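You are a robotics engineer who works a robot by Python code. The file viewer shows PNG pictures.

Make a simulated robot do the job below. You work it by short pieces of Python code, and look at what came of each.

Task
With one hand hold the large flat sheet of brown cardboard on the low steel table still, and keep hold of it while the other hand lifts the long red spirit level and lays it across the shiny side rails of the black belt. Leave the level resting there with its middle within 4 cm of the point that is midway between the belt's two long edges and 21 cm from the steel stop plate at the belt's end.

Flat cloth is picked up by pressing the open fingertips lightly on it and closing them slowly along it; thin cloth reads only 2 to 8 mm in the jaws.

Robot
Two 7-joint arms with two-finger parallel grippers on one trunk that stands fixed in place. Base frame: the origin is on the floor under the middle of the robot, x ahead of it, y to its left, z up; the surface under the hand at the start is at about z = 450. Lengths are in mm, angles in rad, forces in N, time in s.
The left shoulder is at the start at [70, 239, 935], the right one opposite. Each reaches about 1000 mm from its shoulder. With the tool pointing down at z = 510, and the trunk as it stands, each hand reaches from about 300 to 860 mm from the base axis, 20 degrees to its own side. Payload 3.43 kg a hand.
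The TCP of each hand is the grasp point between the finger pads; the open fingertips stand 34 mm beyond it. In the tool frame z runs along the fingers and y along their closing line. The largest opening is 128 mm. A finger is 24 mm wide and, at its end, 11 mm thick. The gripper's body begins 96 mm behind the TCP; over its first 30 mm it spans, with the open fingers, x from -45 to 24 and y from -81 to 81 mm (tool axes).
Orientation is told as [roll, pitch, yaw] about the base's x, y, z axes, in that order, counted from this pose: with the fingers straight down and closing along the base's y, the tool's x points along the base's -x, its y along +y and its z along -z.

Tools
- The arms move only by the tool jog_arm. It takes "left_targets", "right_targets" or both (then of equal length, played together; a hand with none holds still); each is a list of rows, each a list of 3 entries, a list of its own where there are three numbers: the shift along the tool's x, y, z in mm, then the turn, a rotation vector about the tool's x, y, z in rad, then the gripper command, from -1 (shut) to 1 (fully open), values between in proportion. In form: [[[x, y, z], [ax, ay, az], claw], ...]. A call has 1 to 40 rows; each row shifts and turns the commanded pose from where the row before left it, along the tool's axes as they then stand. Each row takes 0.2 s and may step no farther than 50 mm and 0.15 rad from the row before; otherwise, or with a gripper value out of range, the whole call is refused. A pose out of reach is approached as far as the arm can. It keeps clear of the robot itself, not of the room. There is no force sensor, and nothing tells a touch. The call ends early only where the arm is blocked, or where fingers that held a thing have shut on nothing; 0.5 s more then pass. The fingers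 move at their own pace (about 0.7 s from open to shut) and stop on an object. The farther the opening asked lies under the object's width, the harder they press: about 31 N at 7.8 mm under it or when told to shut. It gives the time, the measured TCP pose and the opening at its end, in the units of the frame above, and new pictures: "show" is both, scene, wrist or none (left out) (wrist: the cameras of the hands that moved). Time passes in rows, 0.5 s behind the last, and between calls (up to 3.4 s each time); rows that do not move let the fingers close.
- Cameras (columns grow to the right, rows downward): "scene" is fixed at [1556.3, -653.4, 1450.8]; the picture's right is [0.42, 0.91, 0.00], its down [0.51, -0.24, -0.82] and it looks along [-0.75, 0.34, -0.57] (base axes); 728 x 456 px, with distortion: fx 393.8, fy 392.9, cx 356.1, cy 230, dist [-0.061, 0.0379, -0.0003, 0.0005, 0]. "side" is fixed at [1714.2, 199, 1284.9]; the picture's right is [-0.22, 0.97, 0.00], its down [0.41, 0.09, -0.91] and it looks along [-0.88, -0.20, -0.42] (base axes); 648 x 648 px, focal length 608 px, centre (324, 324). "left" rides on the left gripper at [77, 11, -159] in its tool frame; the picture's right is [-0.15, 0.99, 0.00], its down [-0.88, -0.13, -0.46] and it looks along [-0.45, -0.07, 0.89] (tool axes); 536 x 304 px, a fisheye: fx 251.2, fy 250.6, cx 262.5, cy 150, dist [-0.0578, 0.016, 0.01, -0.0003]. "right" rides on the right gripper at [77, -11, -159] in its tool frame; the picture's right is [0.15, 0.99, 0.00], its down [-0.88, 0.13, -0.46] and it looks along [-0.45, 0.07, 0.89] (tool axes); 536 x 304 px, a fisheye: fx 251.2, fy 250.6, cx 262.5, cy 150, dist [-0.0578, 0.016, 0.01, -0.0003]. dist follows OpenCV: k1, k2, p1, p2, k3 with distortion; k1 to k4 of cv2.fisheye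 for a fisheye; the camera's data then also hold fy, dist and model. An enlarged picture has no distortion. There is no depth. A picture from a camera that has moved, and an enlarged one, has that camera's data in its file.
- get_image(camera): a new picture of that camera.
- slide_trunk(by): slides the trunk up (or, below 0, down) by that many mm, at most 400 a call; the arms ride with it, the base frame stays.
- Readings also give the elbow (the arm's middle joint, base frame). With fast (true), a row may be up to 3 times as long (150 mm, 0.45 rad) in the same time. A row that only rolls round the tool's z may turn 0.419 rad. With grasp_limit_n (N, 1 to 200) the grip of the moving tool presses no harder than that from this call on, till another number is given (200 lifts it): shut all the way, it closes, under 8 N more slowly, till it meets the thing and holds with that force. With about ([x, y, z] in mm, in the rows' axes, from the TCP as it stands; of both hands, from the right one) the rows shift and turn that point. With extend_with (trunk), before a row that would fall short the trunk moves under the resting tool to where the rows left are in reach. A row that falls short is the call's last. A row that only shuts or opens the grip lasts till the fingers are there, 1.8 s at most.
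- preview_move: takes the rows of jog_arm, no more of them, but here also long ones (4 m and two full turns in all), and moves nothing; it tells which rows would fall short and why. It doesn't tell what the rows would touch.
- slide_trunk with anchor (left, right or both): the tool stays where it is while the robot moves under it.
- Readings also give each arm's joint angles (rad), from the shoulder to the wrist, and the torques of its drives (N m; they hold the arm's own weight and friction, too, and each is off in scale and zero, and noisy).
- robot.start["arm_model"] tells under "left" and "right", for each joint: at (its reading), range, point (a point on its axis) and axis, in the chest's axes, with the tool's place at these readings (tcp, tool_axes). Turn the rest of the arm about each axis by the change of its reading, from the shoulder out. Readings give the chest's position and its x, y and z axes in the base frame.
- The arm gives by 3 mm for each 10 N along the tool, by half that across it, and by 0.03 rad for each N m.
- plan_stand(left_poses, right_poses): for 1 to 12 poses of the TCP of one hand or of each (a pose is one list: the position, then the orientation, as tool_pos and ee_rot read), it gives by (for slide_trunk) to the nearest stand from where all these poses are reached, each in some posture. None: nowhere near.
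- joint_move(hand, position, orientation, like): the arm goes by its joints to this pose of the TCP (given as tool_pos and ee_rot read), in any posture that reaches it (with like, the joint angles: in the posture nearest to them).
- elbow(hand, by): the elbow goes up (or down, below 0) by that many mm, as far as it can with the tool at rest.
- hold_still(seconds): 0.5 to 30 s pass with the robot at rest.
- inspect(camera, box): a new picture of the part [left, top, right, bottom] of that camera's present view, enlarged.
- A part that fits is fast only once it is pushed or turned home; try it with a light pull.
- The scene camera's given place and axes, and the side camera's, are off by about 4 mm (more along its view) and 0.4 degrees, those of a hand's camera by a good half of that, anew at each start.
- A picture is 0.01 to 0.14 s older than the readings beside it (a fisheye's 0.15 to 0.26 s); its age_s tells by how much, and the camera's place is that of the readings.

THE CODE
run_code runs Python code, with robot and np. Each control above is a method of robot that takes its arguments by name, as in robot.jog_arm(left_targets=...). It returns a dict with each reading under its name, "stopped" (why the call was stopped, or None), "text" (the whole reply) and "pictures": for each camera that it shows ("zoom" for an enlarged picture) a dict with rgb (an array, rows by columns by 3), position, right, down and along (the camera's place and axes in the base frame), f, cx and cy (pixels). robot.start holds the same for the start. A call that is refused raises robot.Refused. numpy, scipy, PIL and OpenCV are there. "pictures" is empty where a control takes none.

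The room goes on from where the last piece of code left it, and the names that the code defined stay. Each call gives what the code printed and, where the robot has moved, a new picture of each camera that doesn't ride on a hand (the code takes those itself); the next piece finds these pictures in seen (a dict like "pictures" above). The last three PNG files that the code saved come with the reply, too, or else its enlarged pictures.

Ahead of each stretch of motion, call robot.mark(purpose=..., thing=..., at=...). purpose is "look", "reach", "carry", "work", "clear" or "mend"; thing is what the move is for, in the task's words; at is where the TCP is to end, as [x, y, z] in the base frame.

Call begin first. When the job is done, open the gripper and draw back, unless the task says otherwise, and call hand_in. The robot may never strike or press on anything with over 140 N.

Request:
begin()

```text
The code runs in /workdir/runs/start0.
time: 0.0
left_tool_pos: [659.9, 8.5, 1075.2]
left_ee_rot: [0.003, 0.003, -0.002]
left_gripper_width: 128.1
left_joint angles: [2.115, 0.028, -1.484, 0.791, 1.913, -2.009, 0.864]
left_joint torques: [29.29, 4.49, 5.09, -2.32, -0.35, 0.15, -0.14]
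left_elbow: [436.9, 218.6, 1160.3]
right_tool_pos: [522.5, -542.1, 1177.5]
right_ee_rot: [0.001, 0.003, 0.0]
right_gripper_width: 127.9
right_joint angles: [-0.379, 2.506, 0.473, 0.864, 2.325, -2.011, -0.119]
right_joint torques: [16.43, 14.59, 4.54, -4.56, -0.08, 0.01, 0.03]
right_elbow: [227.9, -481.8, 1252.3]
trunk travel left (down, up): [-415.0, 525.0]
chest position: [3.6, -1.8, 934.0]
chest axes: [[1.0, 0.0, -0.0039], [0.0, 1.0, 0.0017], [0.0039, -0.0017, 1.0]]
at 0 s; pictures: scene, side
```

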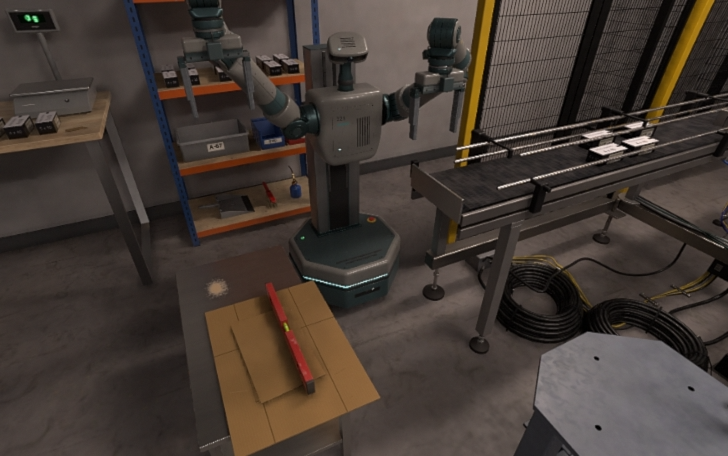

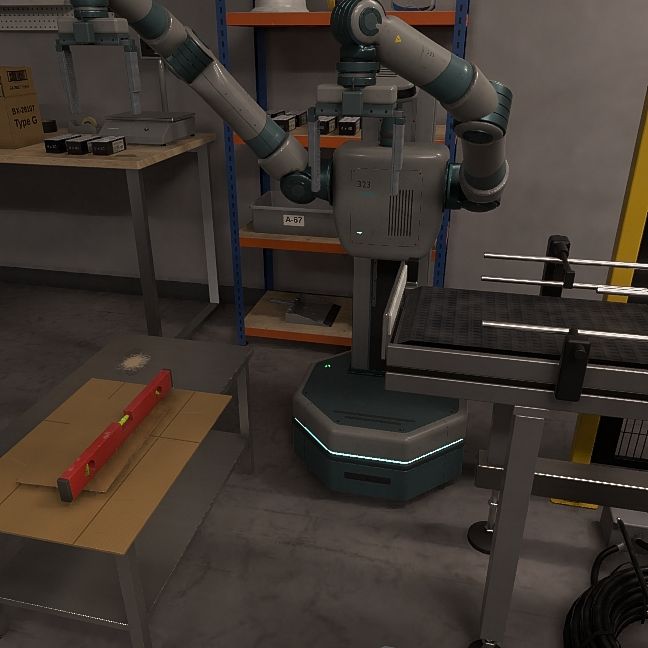

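```python
import json
print(robot.start.keys())
print(robot.start['text'])
print(json.dumps(robot.start['arm_model'], default=lambda o: np.asarray(o).tolist()))
for k,v in robot.start['pictures'].items():
    print(k, {kk:(vv if kk!='rgb' else vv.shape) for kk,vv in v.items()})
z1=robot.inspect(camera='scene', box=[170,250,400,456])
z2=robot.inspect(camera='side', box=[0,330,260,590])
z3=robot.inspect(camera='scene', box=[400,100,620,260])
for z in (z1,z2,z3):
    print({kk:(vv if kk!='rgb' else vv.shape) for kk,vv in z['pictures']['zoom'].items()})
```

```text
dict_keys(['stopped', 'text', 'time', 'left_tool_pos', 'left_ee_rot', 'left_gripper_width', 'left_joint angles', 'left_joint torques', 'left_elbow', 'right_tool_pos', 'right_ee_rot', 'right_gripper_width', 'right_joint angles', 'right_joint torques', 'right_elbow', 'trunk travel left (down, up)', 'chest position', 'chest axes', 'pictures', 'arm_model'])
time: 0.0
left_tool_pos: [659.9, 8.5, 1075.2]
left_ee_rot: [0.003, 0.003, -0.002]
left_gripper_width: 128.1
left_joint angles: [2.115, 0.028, -1.484, 0.791, 1.913, -2.009, 0.864]
left_joint torques: [29.29, 4.49, 5.09, -2.32, -0.35, 0.15, -0.14]
left_elbow: [436.9, 218.6, 1160.3]
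right_tool_pos: [522.5, -542.1, 1177.5]
right_ee_rot: [0.001, 0.003, 0.0]
right_gripper_width: 127.9
right_joint angles: [-0.379, 2.506, 0.473, 0.864, 2.325, -2.011, -0.119]
right_joint torques: [16.43, 14.59, 4.54, -4.56, -0.08, 0.01, 0.03]
right_elbow: [227.9, -481.8, 1252.3]
trunk travel left (down, up): [-415.0, 525.0]
chest position: [3.6, -1.8, 934.0]
chest axes: [[1.0, 0.0, -0.0039], [0.0, 1.0, 0.0017], [0.0039, -0.0017, 1.0]]
{"left": {"at": [2.11464, 0.0281, -1.48423, 0.79046, 1.9134, -2.0094, 0.86376], "range": [[-1.15192, 2.96706], [-0.40143, 2.56563], [-2.56563, 2.56563], [0.03491, 2.51327], [-2.86234, 2.86234], [-2.00713, 2.00713], [-3.00197, 3.00197]], "point": [[66.3, 164.9, 0.3], [66.3, 241.0, 0.2], [176.0, 244.7, 67.1], [431.2, 220.9, 226.2], [514.5, 170.4, 282.5], [648.5, 13.1, 381.0], [648.8, 13.0, 326.0]], "axis": [[0.0, -1.0, 0.0017], [-0.5208, 0.0014, 0.8537], [-0.8533, -0.029, -0.5206], [0.521, -0.0878, -0.849], [-0.5853, 0.6873, -0.4302], [-0.7602, -0.6497, -0.0036], [-0.0067, 0.0023, 1.0]], "slides": [false, false, false, false, false, false, false], "tcp": [650.1, 12.6, 145.0], "tool_axes": [[-1.0, -0.0002, -0.0067], [-0.0002, 1.0, -0.0023], [0.0067, -0.0023, -1.0]]}, "right": {"at": [-0.37786, 2.50699, 0.47368, 0.86341, 2.32443, -2.00992, -0.11798], "range": [[-1.15192, 2.96706], [-0.40143, 2.56563], [-2.56563, 2.56563], [0.03491, 2.51327], [-2.86234, 2.86234], [-2.00713, 2.00713], [-3.00197, 3.00197]], "point": [[66.3, -161.7, 0.9], [66.3, -237.9, 1.0], [104.1, -313.9, 97.5], [222.6, -479.3, 320.2], [306.7, -513.2, 386.9], [511.8, -537.3, 485.6], [512.2, -537.4, 430.7]], "axis": [[0.0, -1.0, 0.0017], [-0.9309, 0.0006, 0.3653], [0.2941, -0.5917, 0.7506], [-0.2319, 0.7177, 0.6566], [0.8959, -0.1054, 0.4316], [-0.1176, -0.9931, 0.0017], [0.007, -0.0026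, -1.0]], "slides": [false, false, false, false, false, false, false], "tcp": [513.4, -537.9, 249.7], "tool_axes": [[-1.0, 0.0, -0.007], [0.0, 1.0, -0.0026], [0.007, -0.0026, -1.0]]}}
scene {'position': array([1556.3, -653.4, 1450.8]), 'right': array([0.4185, 0.9082, 0.    ]), 'down': array([ 0.5142, -0.2369, -0.8243]), 'along': array([-0.7487,  0.345 , -0.5661]), 'f': 393.8, 'cx': 356.1, 'cy': 230.0, 'fy': 392.9, 'dist': array([-0.061 ,  0.0379, -0.0003,  0.0005,  0.    ]), 'model': 'radial', 'age_s': 0.034, 'rgb': (456, 728, 3)}
right {'position': array([ 446.5, -553.5, 1337.1]), 'right': array([-0.1471,  0.9891,  0.0014]), 'down': array([0.881 , 0.1305, 0.4549]), 'along': array([ 0.4498,  0.0682, -0.8905]), 'f': 251.2, 'cx': 262.5, 'cy': 150.0, 'fy': 250.6, 'dist': array([-0.0578,  0.016 ,  0.01  , -0.0003]), 'model': 'fisheye', 'age_s': 0.162, 'rgb': (304, 536, 3)}
left {'position': array([ 580.7,   20.4, 1234. ]), 'right': array([1.443e-01, 9.895e-01, 6.000e-04]), 'down': array([ 0.8813, -0.1288,  0.4547]), 'along': array([ 0.45  , -0.0651, -0.8907]), 'f': 251.2, 'cx': 262.5, 'cy': 150.0, 'fy': 250.6, 'dist': array([-0.0578,  0.016 ,  0.01  , -0.0003]), 'model': 'fisheye', 'age_s': 0.225, 'rgb': (304, 536, 3)}
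side {'position': array([1714.2,  199. , 1284.9]), 'right': array([-0.2228,  0.9749,  0.    ]), 'down': array([ 0.4137,  0.0946, -0.9055]), 'along': array([-0.8827, -0.2018, -0.4244]), 'f': 608.4, 'cx': 324.0, 'cy': 324.0, 'age_s': 0.035, 'rgb': (648, 648, 3)}
{'position': array([1556.3, -653.4, 1450.8]), 'right': array([0.4185, 0.9082, 0.    ]), 'down': array([ 0.5142, -0.2369, -0.8243]), 'along': array([-0.7487,  0.345 , -0.5661]), 'f': 842.2, 'cx': 520.1, 'cy': -43.0, 'age_s': 0.034, 'rgb': (453, 728, 3)}
{'position': array([1714.2,  199. , 1284.9]), 'right': array([-0.2228,  0.9749,  0.    ]), 'down': array([ 0.4137,  0.0946, -0.9055]), 'along': array([-0.8827, -0.2018, -0.4244]), 'f': 1516.2, 'cx': 807.5, 'cy': -15.0, 'age_s': 0.035, 'rgb': (648, 648, 3)}
{'position': array([1556.3, -653.4, 1450.8]), 'right': array([0.4185, 0.9082, 0.    ]), 'down': array([ 0.5142, -0.2369, -0.8243]), 'along': array([-0.7487,  0.345 , -0.5661]), 'f': 1089.1, 'cx': -69.9, 'cy': 368.2, 'age_s': 0.034, 'rgb': (453, 728, 3)}
at 0 s; pictures: 002_zoom.png, 003_zoom.png, 004_zoom.png
```

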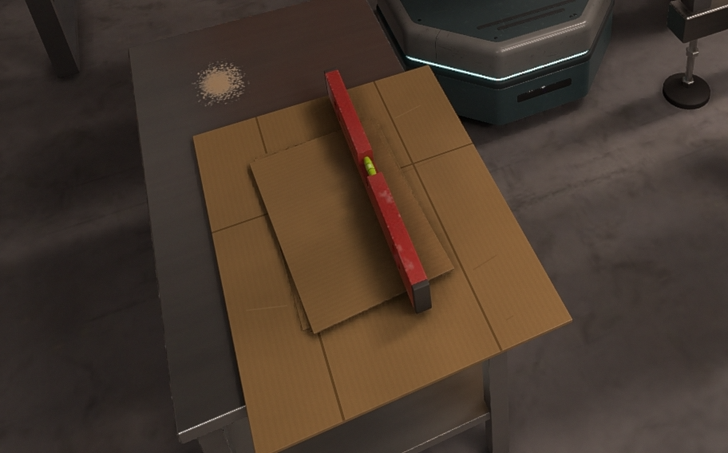

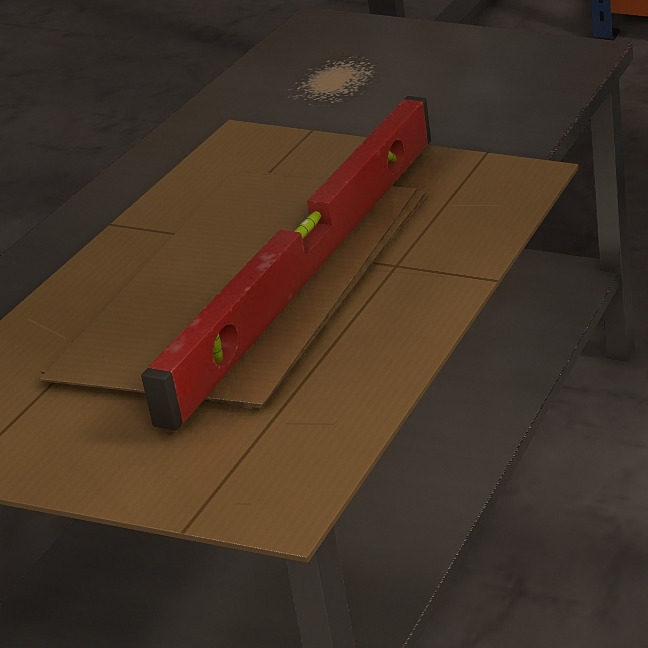

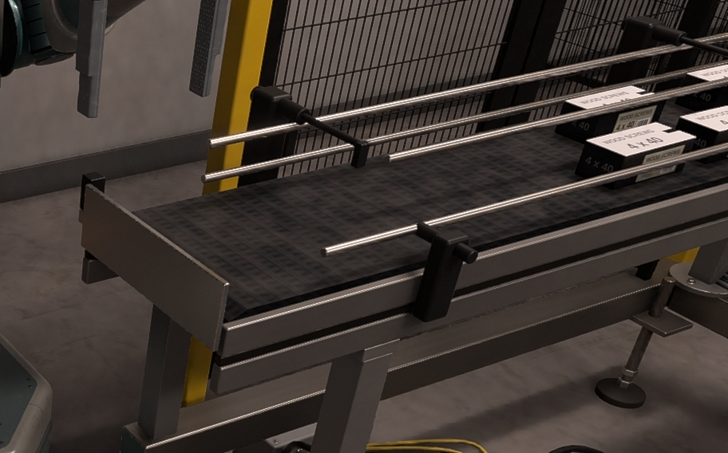

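```python
from PIL import Image
import cv2
def save(p,name,s=1):
    im=Image.fromarray(np.asarray(p['rgb']).astype(np.uint8))
    if s!=1: im=im.resize((int(im.width*s),int(im.height*s)),Image.BICUBIC)
    im.save(name)
L0=robot.get_image(camera='left')['pictures']['left']
R0=robot.get_image(camera='right')['pictures']['right']
z4=robot.inspect(camera='side', box=[370,200,648,450])
save(L0,'L0.png',2);save(R0,'R0.png',2);save(z4['pictures']['zoom'],'z4.png',1.5)
```

```text
at 0 s; pictures: L0.png, R0.png, z4.png
```

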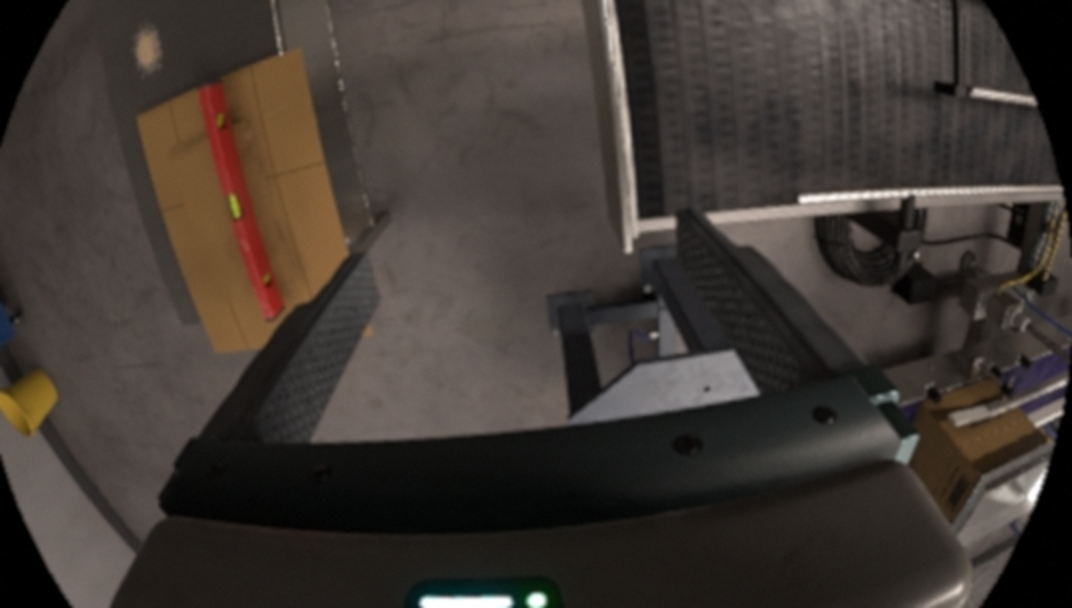

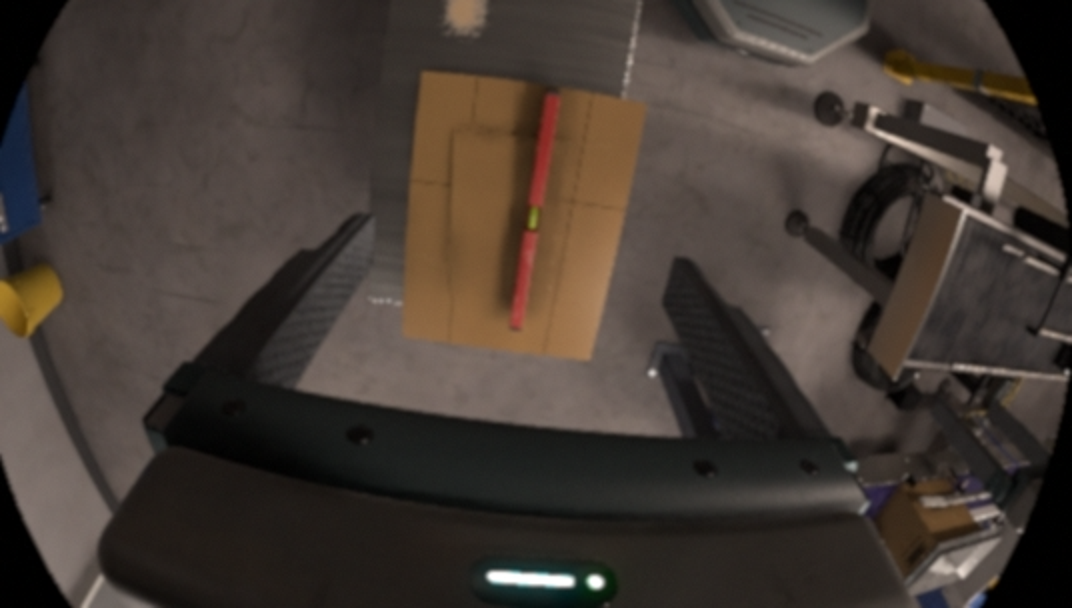

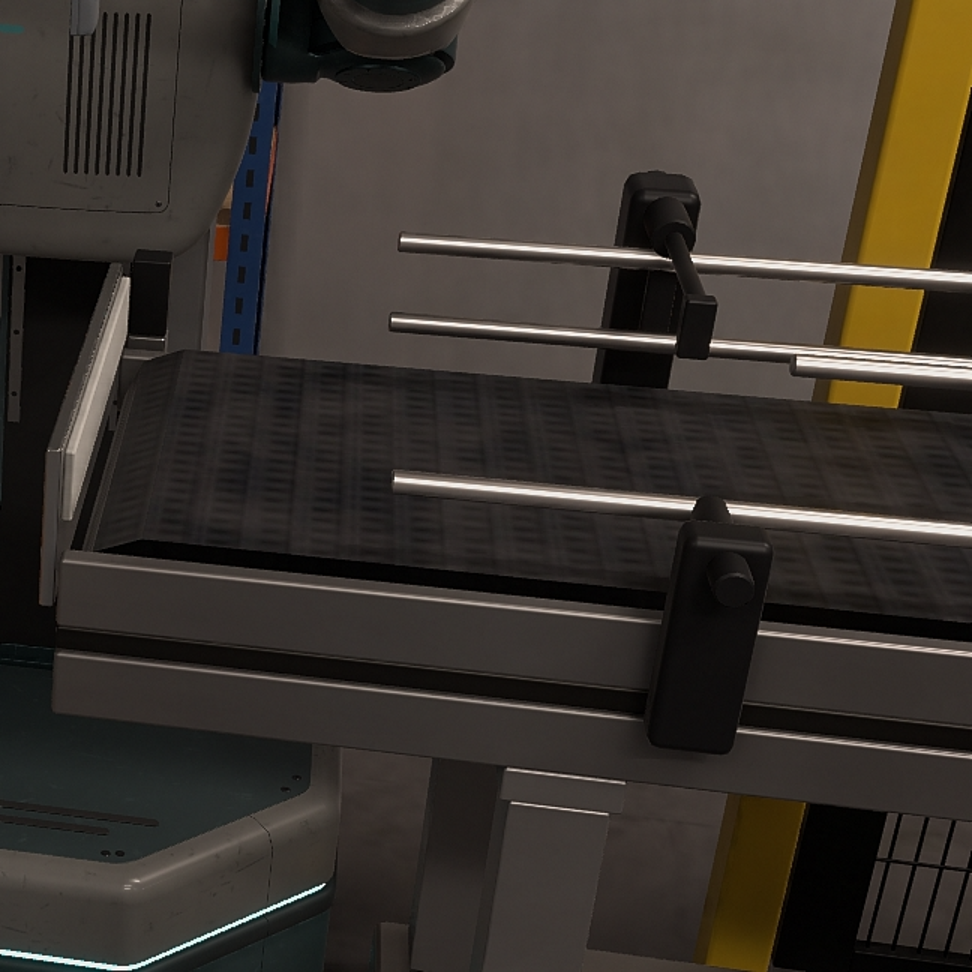

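```python
def ray(p,u,v):
    f=p['f']; fy=p.get('fy',f)
    K=np.array([[f,0,p['cx']],[0,fy,p['cy']],[0,0,1.]])
    m=p.get('model')
    pt=np.array([[[u,v]]],float)
    if m=='fisheye':
        x,y=cv2.fisheye.undistortPoints(pt,K,np.array(p['dist'],float))[0,0]
    elif m=='radial':
        x,y=cv2.undistortPoints(pt,K,np.array(p['dist'],float))[0,0]
    else:
        x,y=(u-p['cx'])/f,(v-p['cy'])/fy
    d=x*np.array(p['right'])+y*np.array(p['down'])+np.array(p['along'])
    return np.array(p['position'],float), d/np.linalg.norm(d)
def proj(p,P):
    P=np.atleast_2d(np.array(P,float))
    Rm=np.array([p['right'],p['down'],p['along']],float)
    c=(P-np.array(p['position']))@Rm.T
    f=p['f']; fy=p.get('fy',f)
    K=np.array([[f,0,p['cx']],[0,fy,p['cy']],[0,0,1.]])
    m=p.get('model')
    if m=='fisheye':
        uv=cv2.fisheye.projectPoints(c.reshape(-1,1,3),np.zeros(3),np.zeros(3),K,np.array(p['dist'],float))[0].reshape(-1,2)
    elif m=='radial':
        uv=cv2.projectPoints(c.reshape(-1,1,3),np.zeros(3),np.zeros(3),K,np.array(p['dist'],float))[0].reshape(-1,2)
    else:
        uv=np.c_[f*c[:,0]/c[:,2]+p['cx'],fy*c[:,1]/c[:,2]+p['cy']]
    return uv
def tri(*obs):
    A=np.zeros((3,3));b=np.zeros(3);rs=[]
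    for p,u,v in obs:
        o,d=ray(p,u,v);M=np.eye(3)-np.outer(d,d);A+=M;b+=M@o;rs.append((o,d))
    X=np.linalg.solve(A,b)
    return X.round(1),[round(float(np.linalg.norm(np.cross(X-o,d))),1) for o,d in rs]
def onz(p,u,v,z):
    o,d=ray(p,u,v);return (o+d*(z-o[2])/d[2]).round(1)
def zoom(cam,box): return robot.inspect(camera=cam,box=box)['pictures']['zoom']
A=zoom('scene',[405,120,565,230])
B=zoom('side',[470,225,620,375])
C=zoom('side',[365,245,515,395])
save(A,'A.png',2);save(B,'B.png',2);save(C,'C.png',2)
```

```text
at 0 s; pictures: A.png, B.png, C.png
```

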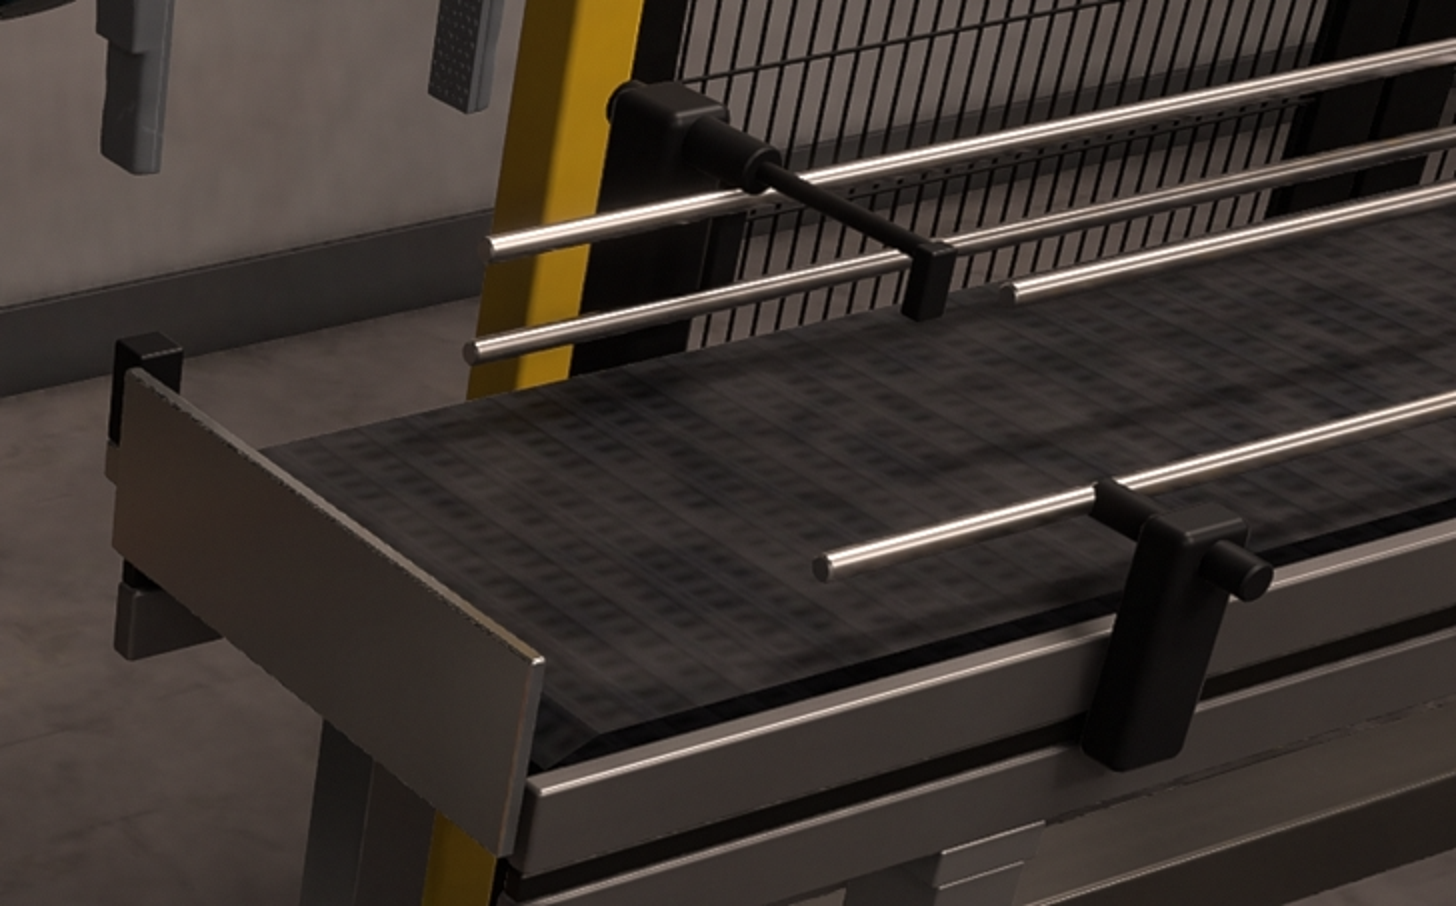

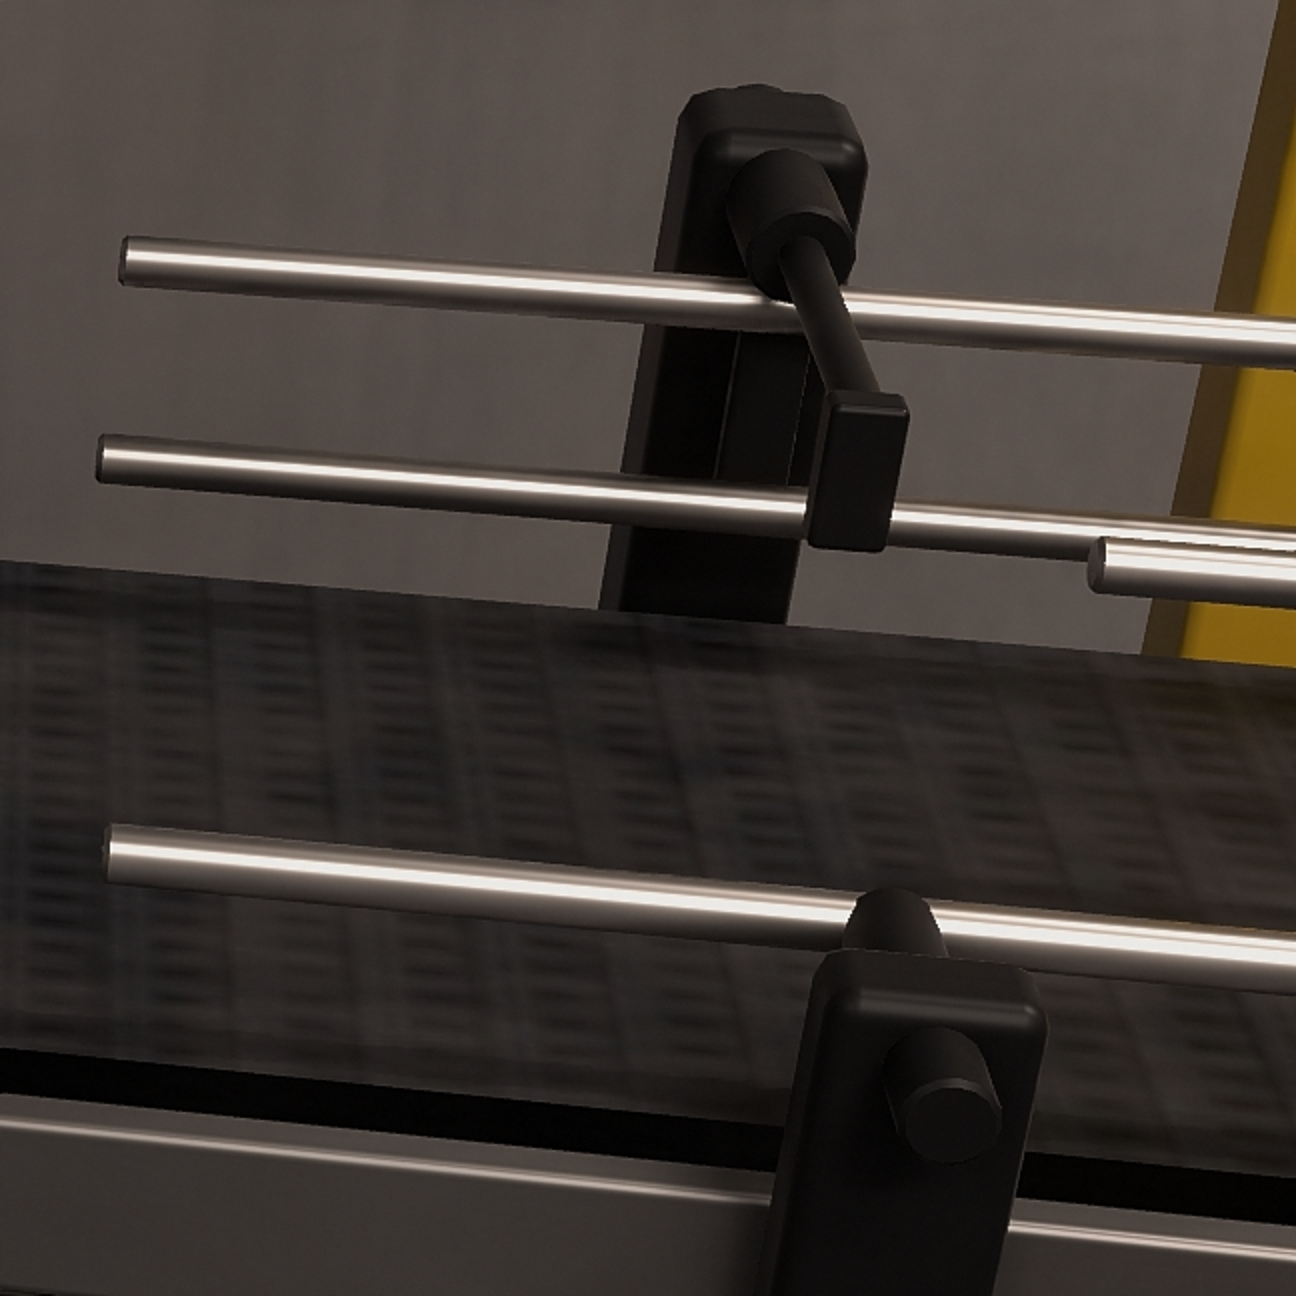

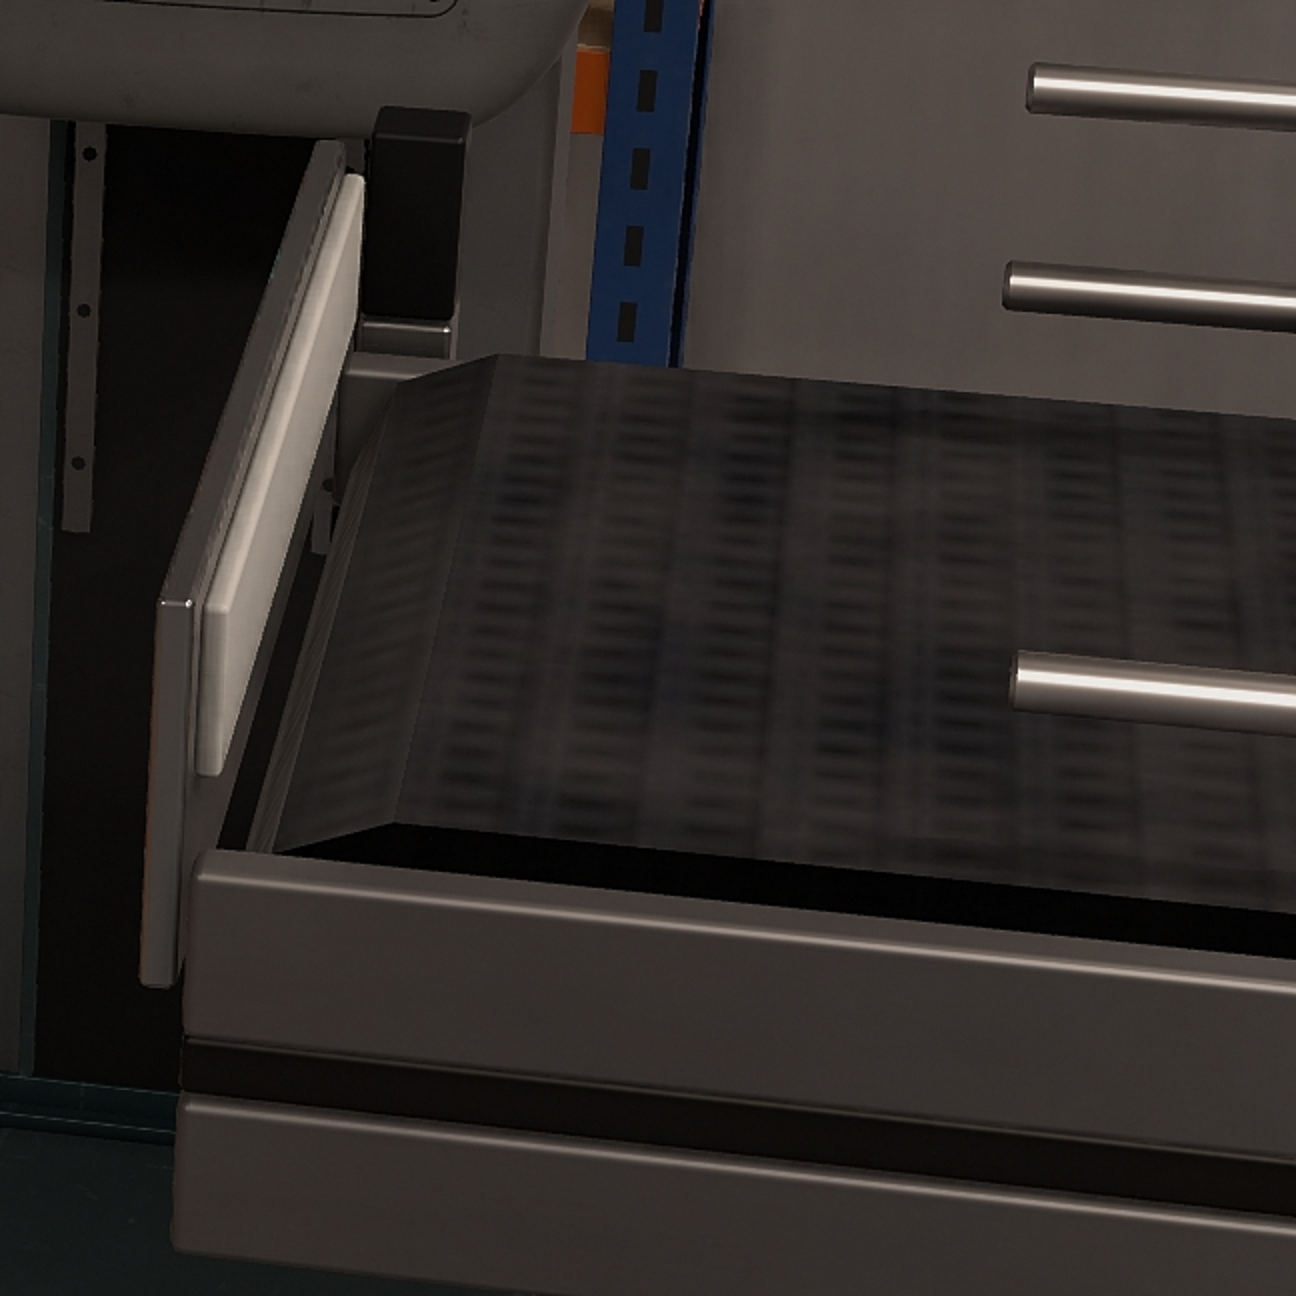

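```python
def h(p,u,v,s=2): return (p,u/s,v/s)
print('far upper rail end',tri(h(A,485,249),h(B,123,261)))
print('far lower rail end',tri(h(A,471,352),h(B,99,458)))
print('near rail end',tri(h(A,821,568),h(B,106,853)), tri(h(A,821,568),h(B,106,853),h(L0,799,198)))
print('mid rail end',tri(h(A,1008,293),h(B,1096,565)), tri(h(A,1008,293),h(B,1096,565),h(L0,970,92)))
print('plate top near corner',tri(h(A,538,660),h(C,176,603)), tri(h(A,538,660),h(C,176,603),h(L0,628,251)))
print('plate top far corner',tri(h(A,132,370),h(C,328,142)))
print('plate bottom near',tri(h(A,506,856),h(C,156,987)))
print('belt near corner',tri(h(A,600,733),h(C,394,822)))
print('belt far corner?',tri(h(A,268,447),h(C,497,354)))
print('near knob',tri(h(A,1257,582),h(B,950,1124)))
print('hanger top',tri(h(A,937,250),h(B,868,405)))
print('hanger bottom',tri(h(A,932,318),h(B,846,550)))
print('near post top',tri(h(A,1195,520),h(B,930,980)))
print('far post top',tri(h(A,675,100),h(B,772,115)))
D=zoom('scene',[245,275,345,400])
E=zoom('side',[40,360,190,510])
F=zoom('scene',[190,270,390,456])
save(D,'D.png',2);save(E,'E.png',2);save(F,'F.png',2)
```

```text
far upper rail end (array([471.9, 254.3, 878.4]), [1.6, 1.6])
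far lower rail end (array([473.5, 254. , 828.6]), [1.8, 1.8])
near rail end (array([708.2, 254.1, 830.2]), [1.3, 1.3]) (array([712.6, 253.8, 833.2]), [3.8, 0.5, 3.4])
mid rail end (array([590. , 456.3, 865.7]), [0.6, 0.6]) (array([597.5, 453.9, 870.5]), [4.7, 1.4, 4.8])
plate top near corner (array([738.8,  86.3, 843.8]), [1.5, 1.5]) (array([742.3,  85.1, 845.7]), [2.0, 2.3, 1.2])
plate top far corner (array([447.9,  85.4, 842.5]), [2.7, 2.7])
plate bottom near (array([740.6,  86. , 755.8]), [1.6, 1.6])
belt near corner (array([729.8, 132.6, 794.7]), [1.5, 1.5])
belt far corner? (array([488.7, 134.5, 808.6]), [0.8, 0.8])
near knob (array([792.7, 404.6, 830.3]), [0.5, 0.5])
hanger top (array([591.2, 404.8, 897. ]), [1.6, 1.6])
hanger bottom (array([597.6, 404.6, 866.9]), [1.1, 1.1])
near post top (array([757.1, 403.9, 842.1]), [0.9, 0.9])
far post top (array([414.1, 403.6, 906.8]), [2.3, 2.3])
at 0 s; pictures: D.png, E.png, F.png
```

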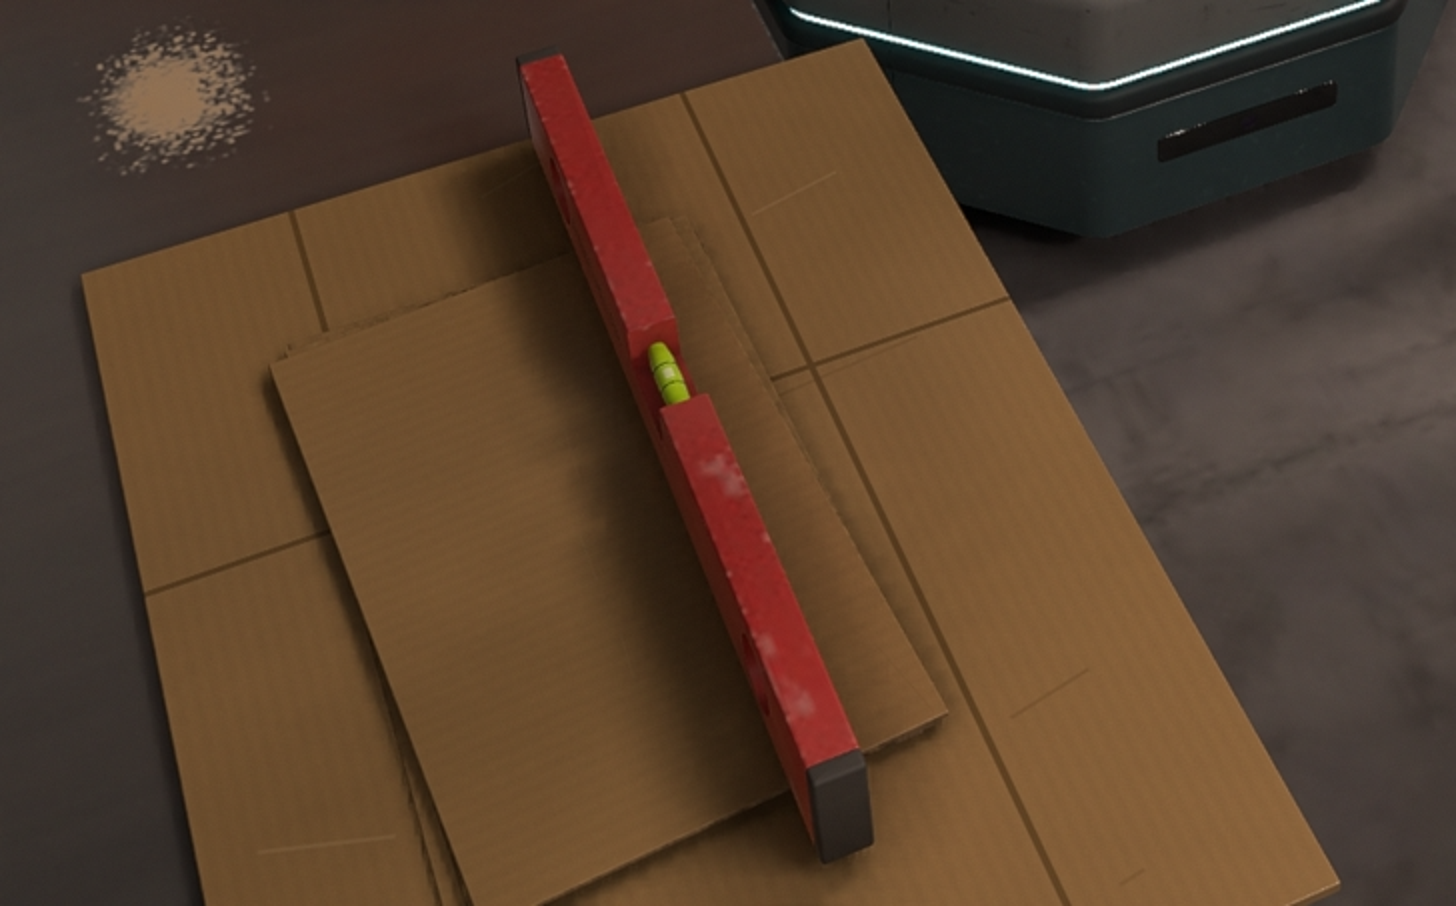

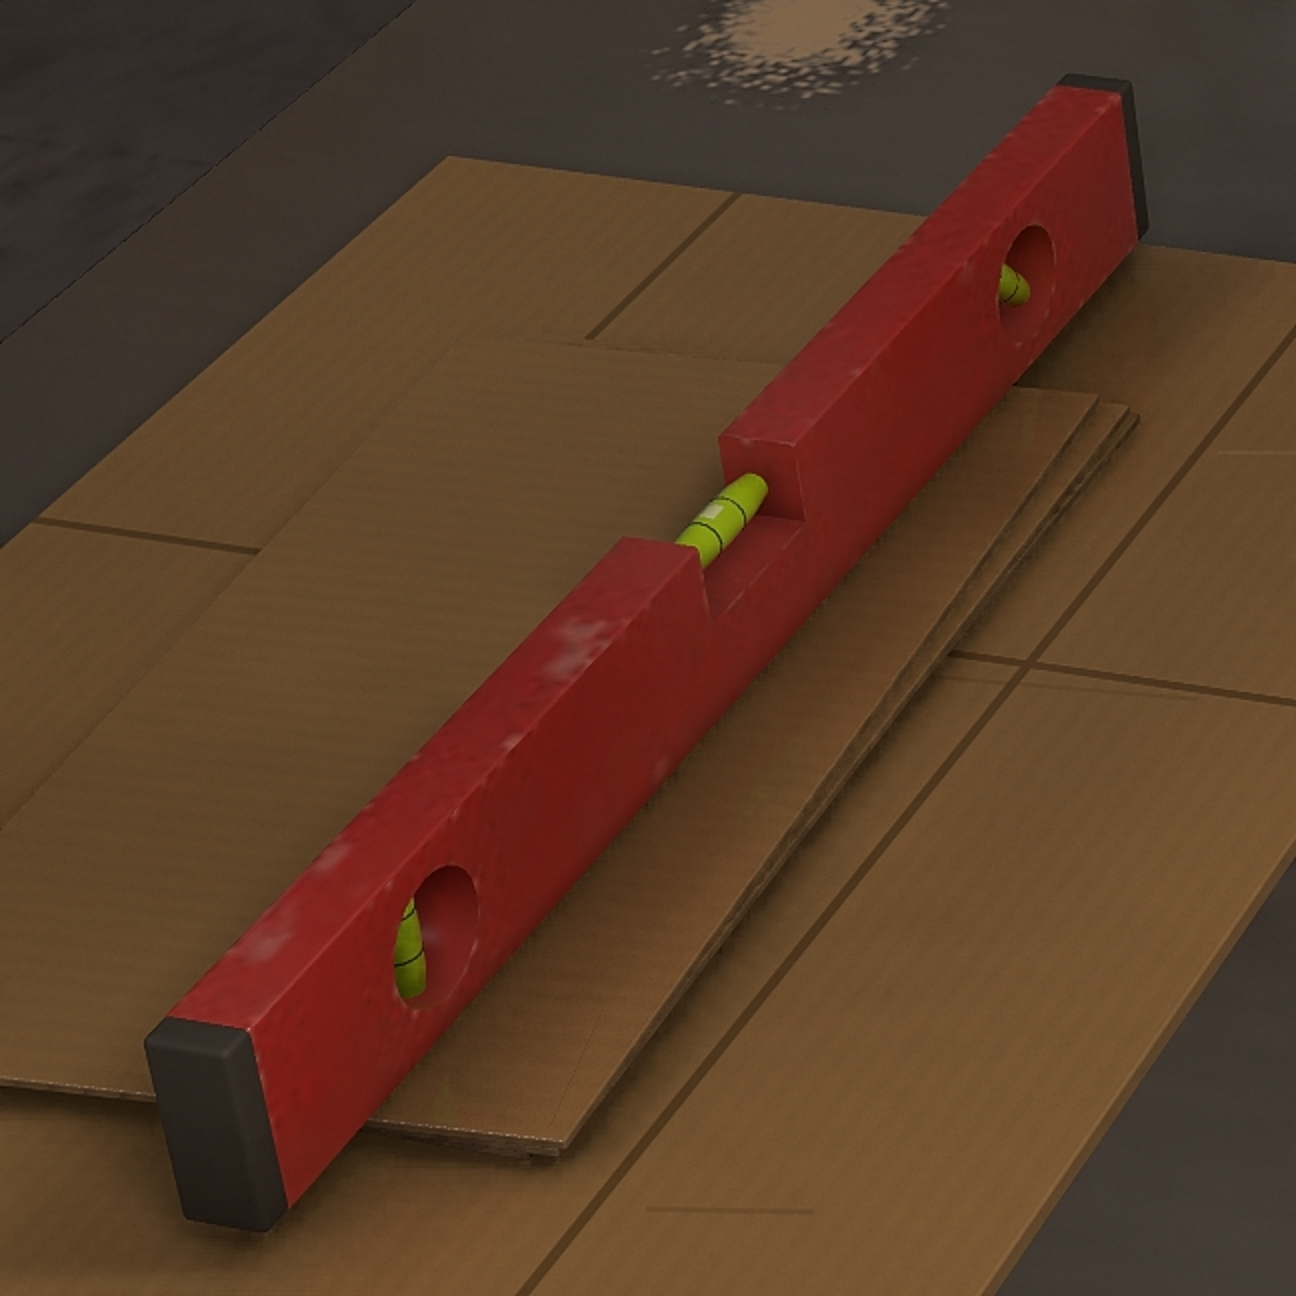

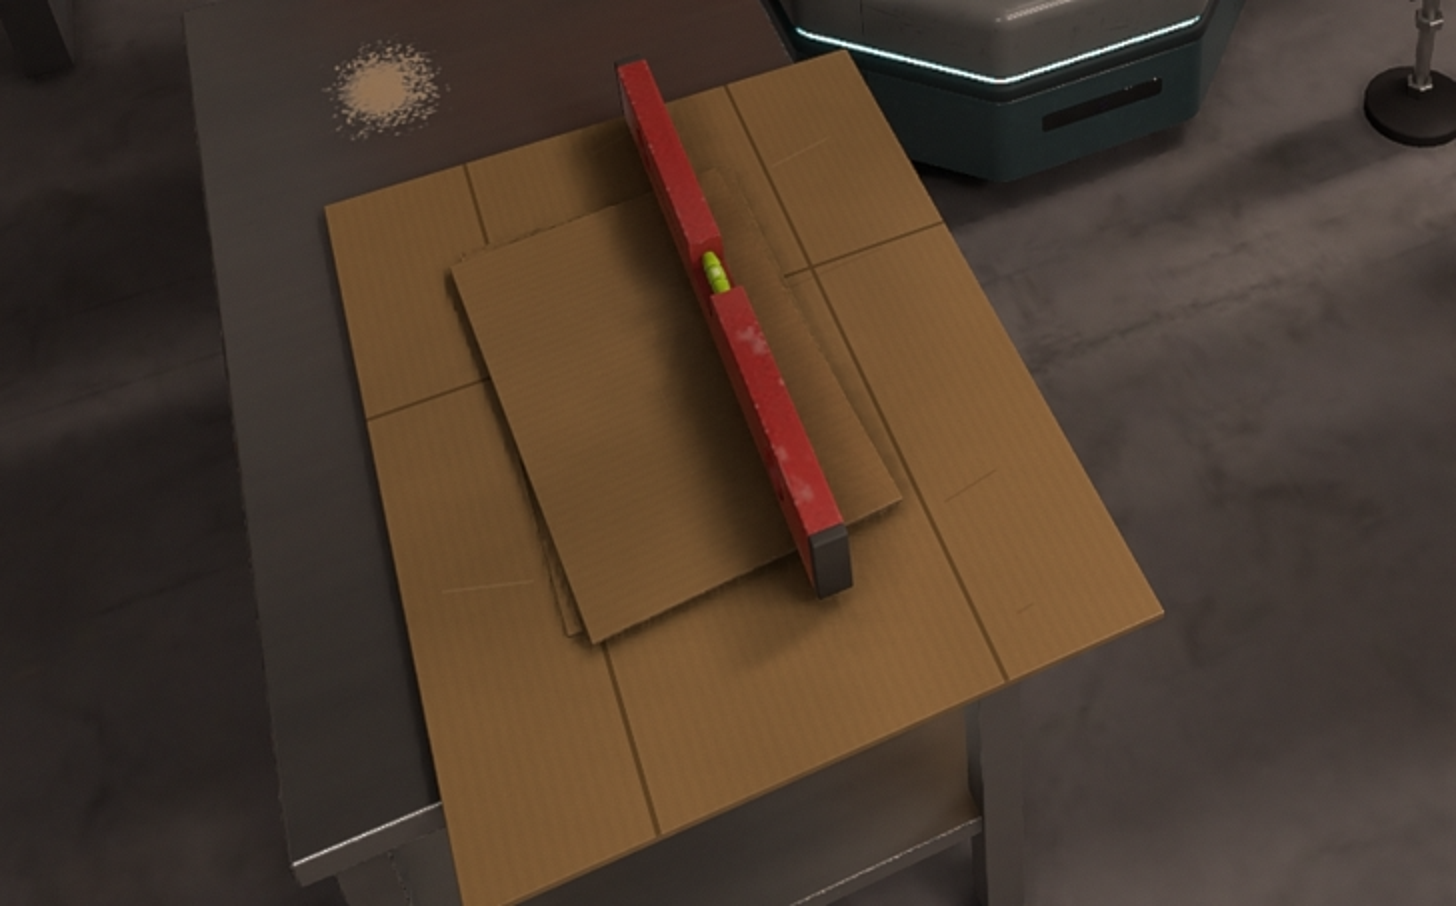

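```python
Z1=z1['pictures']['zoom'];Z2=z2['pictures']['zoom']
print('red top +x end, -y',tri(h(D,806,768),h(E,170,1016)))
print('red top +x end, +y',tri(h(D,859,749),h(E,250,1029)))
print('red top -x end, -y',tri(h(D,522,64),h(E,1058,86)))
print('red top -x end, +y',tri(h(D,562,54),h(E,1120,95)))
print('notch +x -y',tri(h(D,661,409),h(E,623,537)))
print('notch +x +y',tri(h(D,707,393),h(E,696,547)))
print('notch -x -y',tri(h(D,628,332),h(E,720,436)))
print('notch -x +y',tri(h(D,675,318),h(E,797,444)))
print('cap bottom -y',tri(h(D,823,864),h(E,186,1218)))
print('cap bottom +y',tri(h(D,873,845),h(E,270,1231)))
print('cap top -y',tri(h(D,812,782),h(E,146,1040)))
print('cap top +y',tri(h(D,864,762),h(E,232,1052)))
print('vial',tri(h(D,668,374),h(E,718,521)),tri(h(D,668,374),h(E,718,521),h(R0,533,218),h(L0,236,206)))
print('sheet corner -x-y',tri(h(D,82,274),h(E,449,156)),tri(h(D,82,274),h(E,449,156),h(R0,421,71),h(L0,138,117)))
print('sheet corner -x+y',tri(h(D,863,39),h(Z2,578,164,1)),tri(h(D,863,39),h(Z2,578,164,1),h(R0,647,102),h(L0,302,49)))
print('sheet corner +x+y',tri(h(D,1339,884),h(Z2,308,557,1)),tri(h(D,1339,884),h(Z2,308,557,1),h(R0,590,359)))
print('sheet corner +x-y',tri(h(R0,404,336),h(L0,216,352)))
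print('cross',tri(h(D,812,366),h(E,1028,664)))
print('small top corner +x+y',tri(h(D,947,713),h(E,567,1143)))
print('small top corner +x-y',tri(h(F,596,642),h(Z2,40,378,1)))
print('small top corner -x+y',tri(h(D,668,219),h(E,1098,394)))
print('small top corner -x-y',tri(h(D,271,366),h(E,449,349)))
print('table corner +x-y',onz(F,293/2,866/2,445), onz(R0,368/2,298/2,445))
print('table corner -x+y',onz(Z2,632,45,445),'-x-y',onz(Z1,128,47,445))
print('table edge +y',onz(Z2,553,158,445),onz(R0,624/2,95/2,445))
```

```text
red top +x end, -y (array([ 916. , -509.3,  514.9]), [3.9, 3.9])
red top +x end, +y (array([ 917.1, -488.4,  515.7]), [4.1, 4.1])
red top -x end, -y (array([ 480.4, -510. ,  512.6]), [4.3, 4.3])
red top -x end, +y (array([ 480.8, -489.9,  512.2]), [4.4, 4.4])
notch +x -y (array([ 723.9, -509.8,  514.8]), [4.1, 4.1])
notch +x +y (array([ 723.8, -489.2,  514.9]), [4.1, 4.1])
notch -x -y (array([ 674.5, -510.5,  513.7]), [4.1, 4.1])
notch -x +y (array([ 674. , -488.9,  513.3]), [4.8, 4.8])
cap bottom -y (array([ 925.1, -509.2,  465.1]), [3.7, 3.7])
cap bottom +y (array([ 924.6, -488.7,  464.5]), [4.2, 4.2])
cap top -y (array([ 923.7, -509.4,  515.2]), [3.2, 3.2])
cap top +y (array([ 923.2, -488.6,  514.8]), [3.6, 3.6])
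vial (array([ 696.8, -499.8,  503.7]), [3.7, 3.7]) (array([ 700.8, -498.7,  506.7]), [3.7, 4.4, 5.0, 3.9])
sheet corner -x-y (array([ 468.4, -730.5,  452.2]), [5.5, 5.5]) (array([ 470.7, -729.7,  453.3]), [5.1, 6.0, 4.6, 4.0])
sheet corner -x+y (array([ 467.3, -330.5,  451.7]), [4.6, 4.6]) (array([ 469.8, -329.9,  453. ]), [4.4, 4.9, 1.3, 1.3])
sheet corner +x+y (array([1010.5, -328.9,  454.6]), [3.4, 3.4]) (array([1011. , -328.8,  455.3]), [3.4, 3.5, 0.3])
sheet corner +x-y (array([1003.3, -722.3,  463.4]), [4.0, 4.0])
cross (array([ 674.7, -429.4,  454. ]), [4.1, 4.1])
small top corner +x+y (array([ 880.4, -441. ,  462.2]), [3.8, 3.8])
small top corner +x-y (array([ 897.3, -632.6,  466.5]), [4.4, 4.4])
small top corner -x+y (array([ 561. , -464.4,  461.1]), [5.1, 5.1])
small top corner -x-y (array([ 579.1, -658.4,  462.3]), [3.0, 3.0])
table corner +x-y [ 946.1 -806.8  445. ] [ 940.  -807.1  445. ]
table corner -x+y [ 180.3 -368.4  445. ] -x-y [ 190.1 -812.   445. ]
table edge +y [ 444.  -365.4  445. ] [ 467.5 -372.   445. ]
at 0 s; pictures: none, as the robot has not moved
```

```python
from scipy.spatial.transform import Rotation as Rot
from scipy.optimize import least_squares
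R0T=np.diag([-1.,1,-1])
def rpy2R(r): return Rot.from_euler('xyz',r).as_matrix()@R0T
def R2rpy(R): return Rot.from_matrix(R@R0T.T).as_euler('xyz')
AM=robot.start['arm_model']
def fk(hand,q,st=None,dz=0):
    st=st or robot.start
    m=AM[hand]; R=np.eye(3); t=np.zeros(3); pts=[]
    for i in range(7):
        p=np.array(m['point'][i],float); a=np.array(m['axis'][i],float); a/=np.linalg.norm(a)
        pts.append(R@p+t)
        Ri=Rot.from_rotvec(a*(q[i]-m['at'][i])).as_matrix()
        t=R@(p-Ri@p)+t; R=R@Ri
    tcp=R@np.array(m['tcp'])+t; Rt=R@np.array(m['tool_axes']).T
    Cc=np.array(st['chest axes']).T; c=np.array(st['chest position'])+[0,0,dz]
    return Cc@tcp+c, Cc@Rt, np.array([Cc@p+c for p in pts])
for hd in ('left','right'):
    p,R,pts=fk(hd,AM[hd]['at']); print(p.round(1),R2rpy(R).round(3)); print(pts.round(0))
def row(p0,Ra,p1,Rb,g):
    return [ (Ra.T@(np.array(p1,float)-p0)).tolist(), Rot.from_matrix(Ra.T@Rb).as_rotvec().tolist(), float(g)]
st=robot.start
pL=np.array(st['left_tool_pos']);RL=rpy2R(st['left_ee_rot'])
pR=np.array(st['right_tool_pos']);RR=rpy2R(st['right_ee_rot'])
print(robot.plan_stand(left_poses=[[699,-499,505,0,0,0]])['text'])
print(robot.plan_stand(left_poses=[[699,-499,505,0,-0.9,0]])['text'])
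print(robot.plan_stand(left_poses=[[505,-323,450,-1.571,0,0]],right_poses=[[699,-499,505,0,-0.5,0],[591,298,905,0,-0.3,0],[591,298,960,0,-0.3,0]])['text'])
r=robot.preview_move(left_targets=[row(pL,RL,[505,-270,450],rpy2R([-np.pi/2,0,0]),0)])
print(r)
```

```text
[ 654.3   10.6 1076.5] [-0.001 -0.003  0.   ]
[[  70.  163.  934.]
 [  70.  239.  934.]
 [ 180.  243. 1001.]
 [ 436.  219. 1159.]
 [ 519.  168. 1215.]
 [ 654.   11. 1312.]
 [ 654.   11. 1257.]]
[ 518.  -540.1 1180.8] [-0.001 -0.003  0.   ]
[[  70. -164.  934.]
 [  70. -240.  934.]
 [ 108. -316. 1031.]
 [ 227. -482. 1253.]
 [ 312. -516. 1319.]
 [ 517. -540. 1417.]
 [ 517. -540. 1362.]]
by: None
by: None
by: None
{'stopped': None, 'text': 'every row is in reach', 'every row is in reach': '', 'pictures': {}}
at 0 s; pictures: scene, side
```

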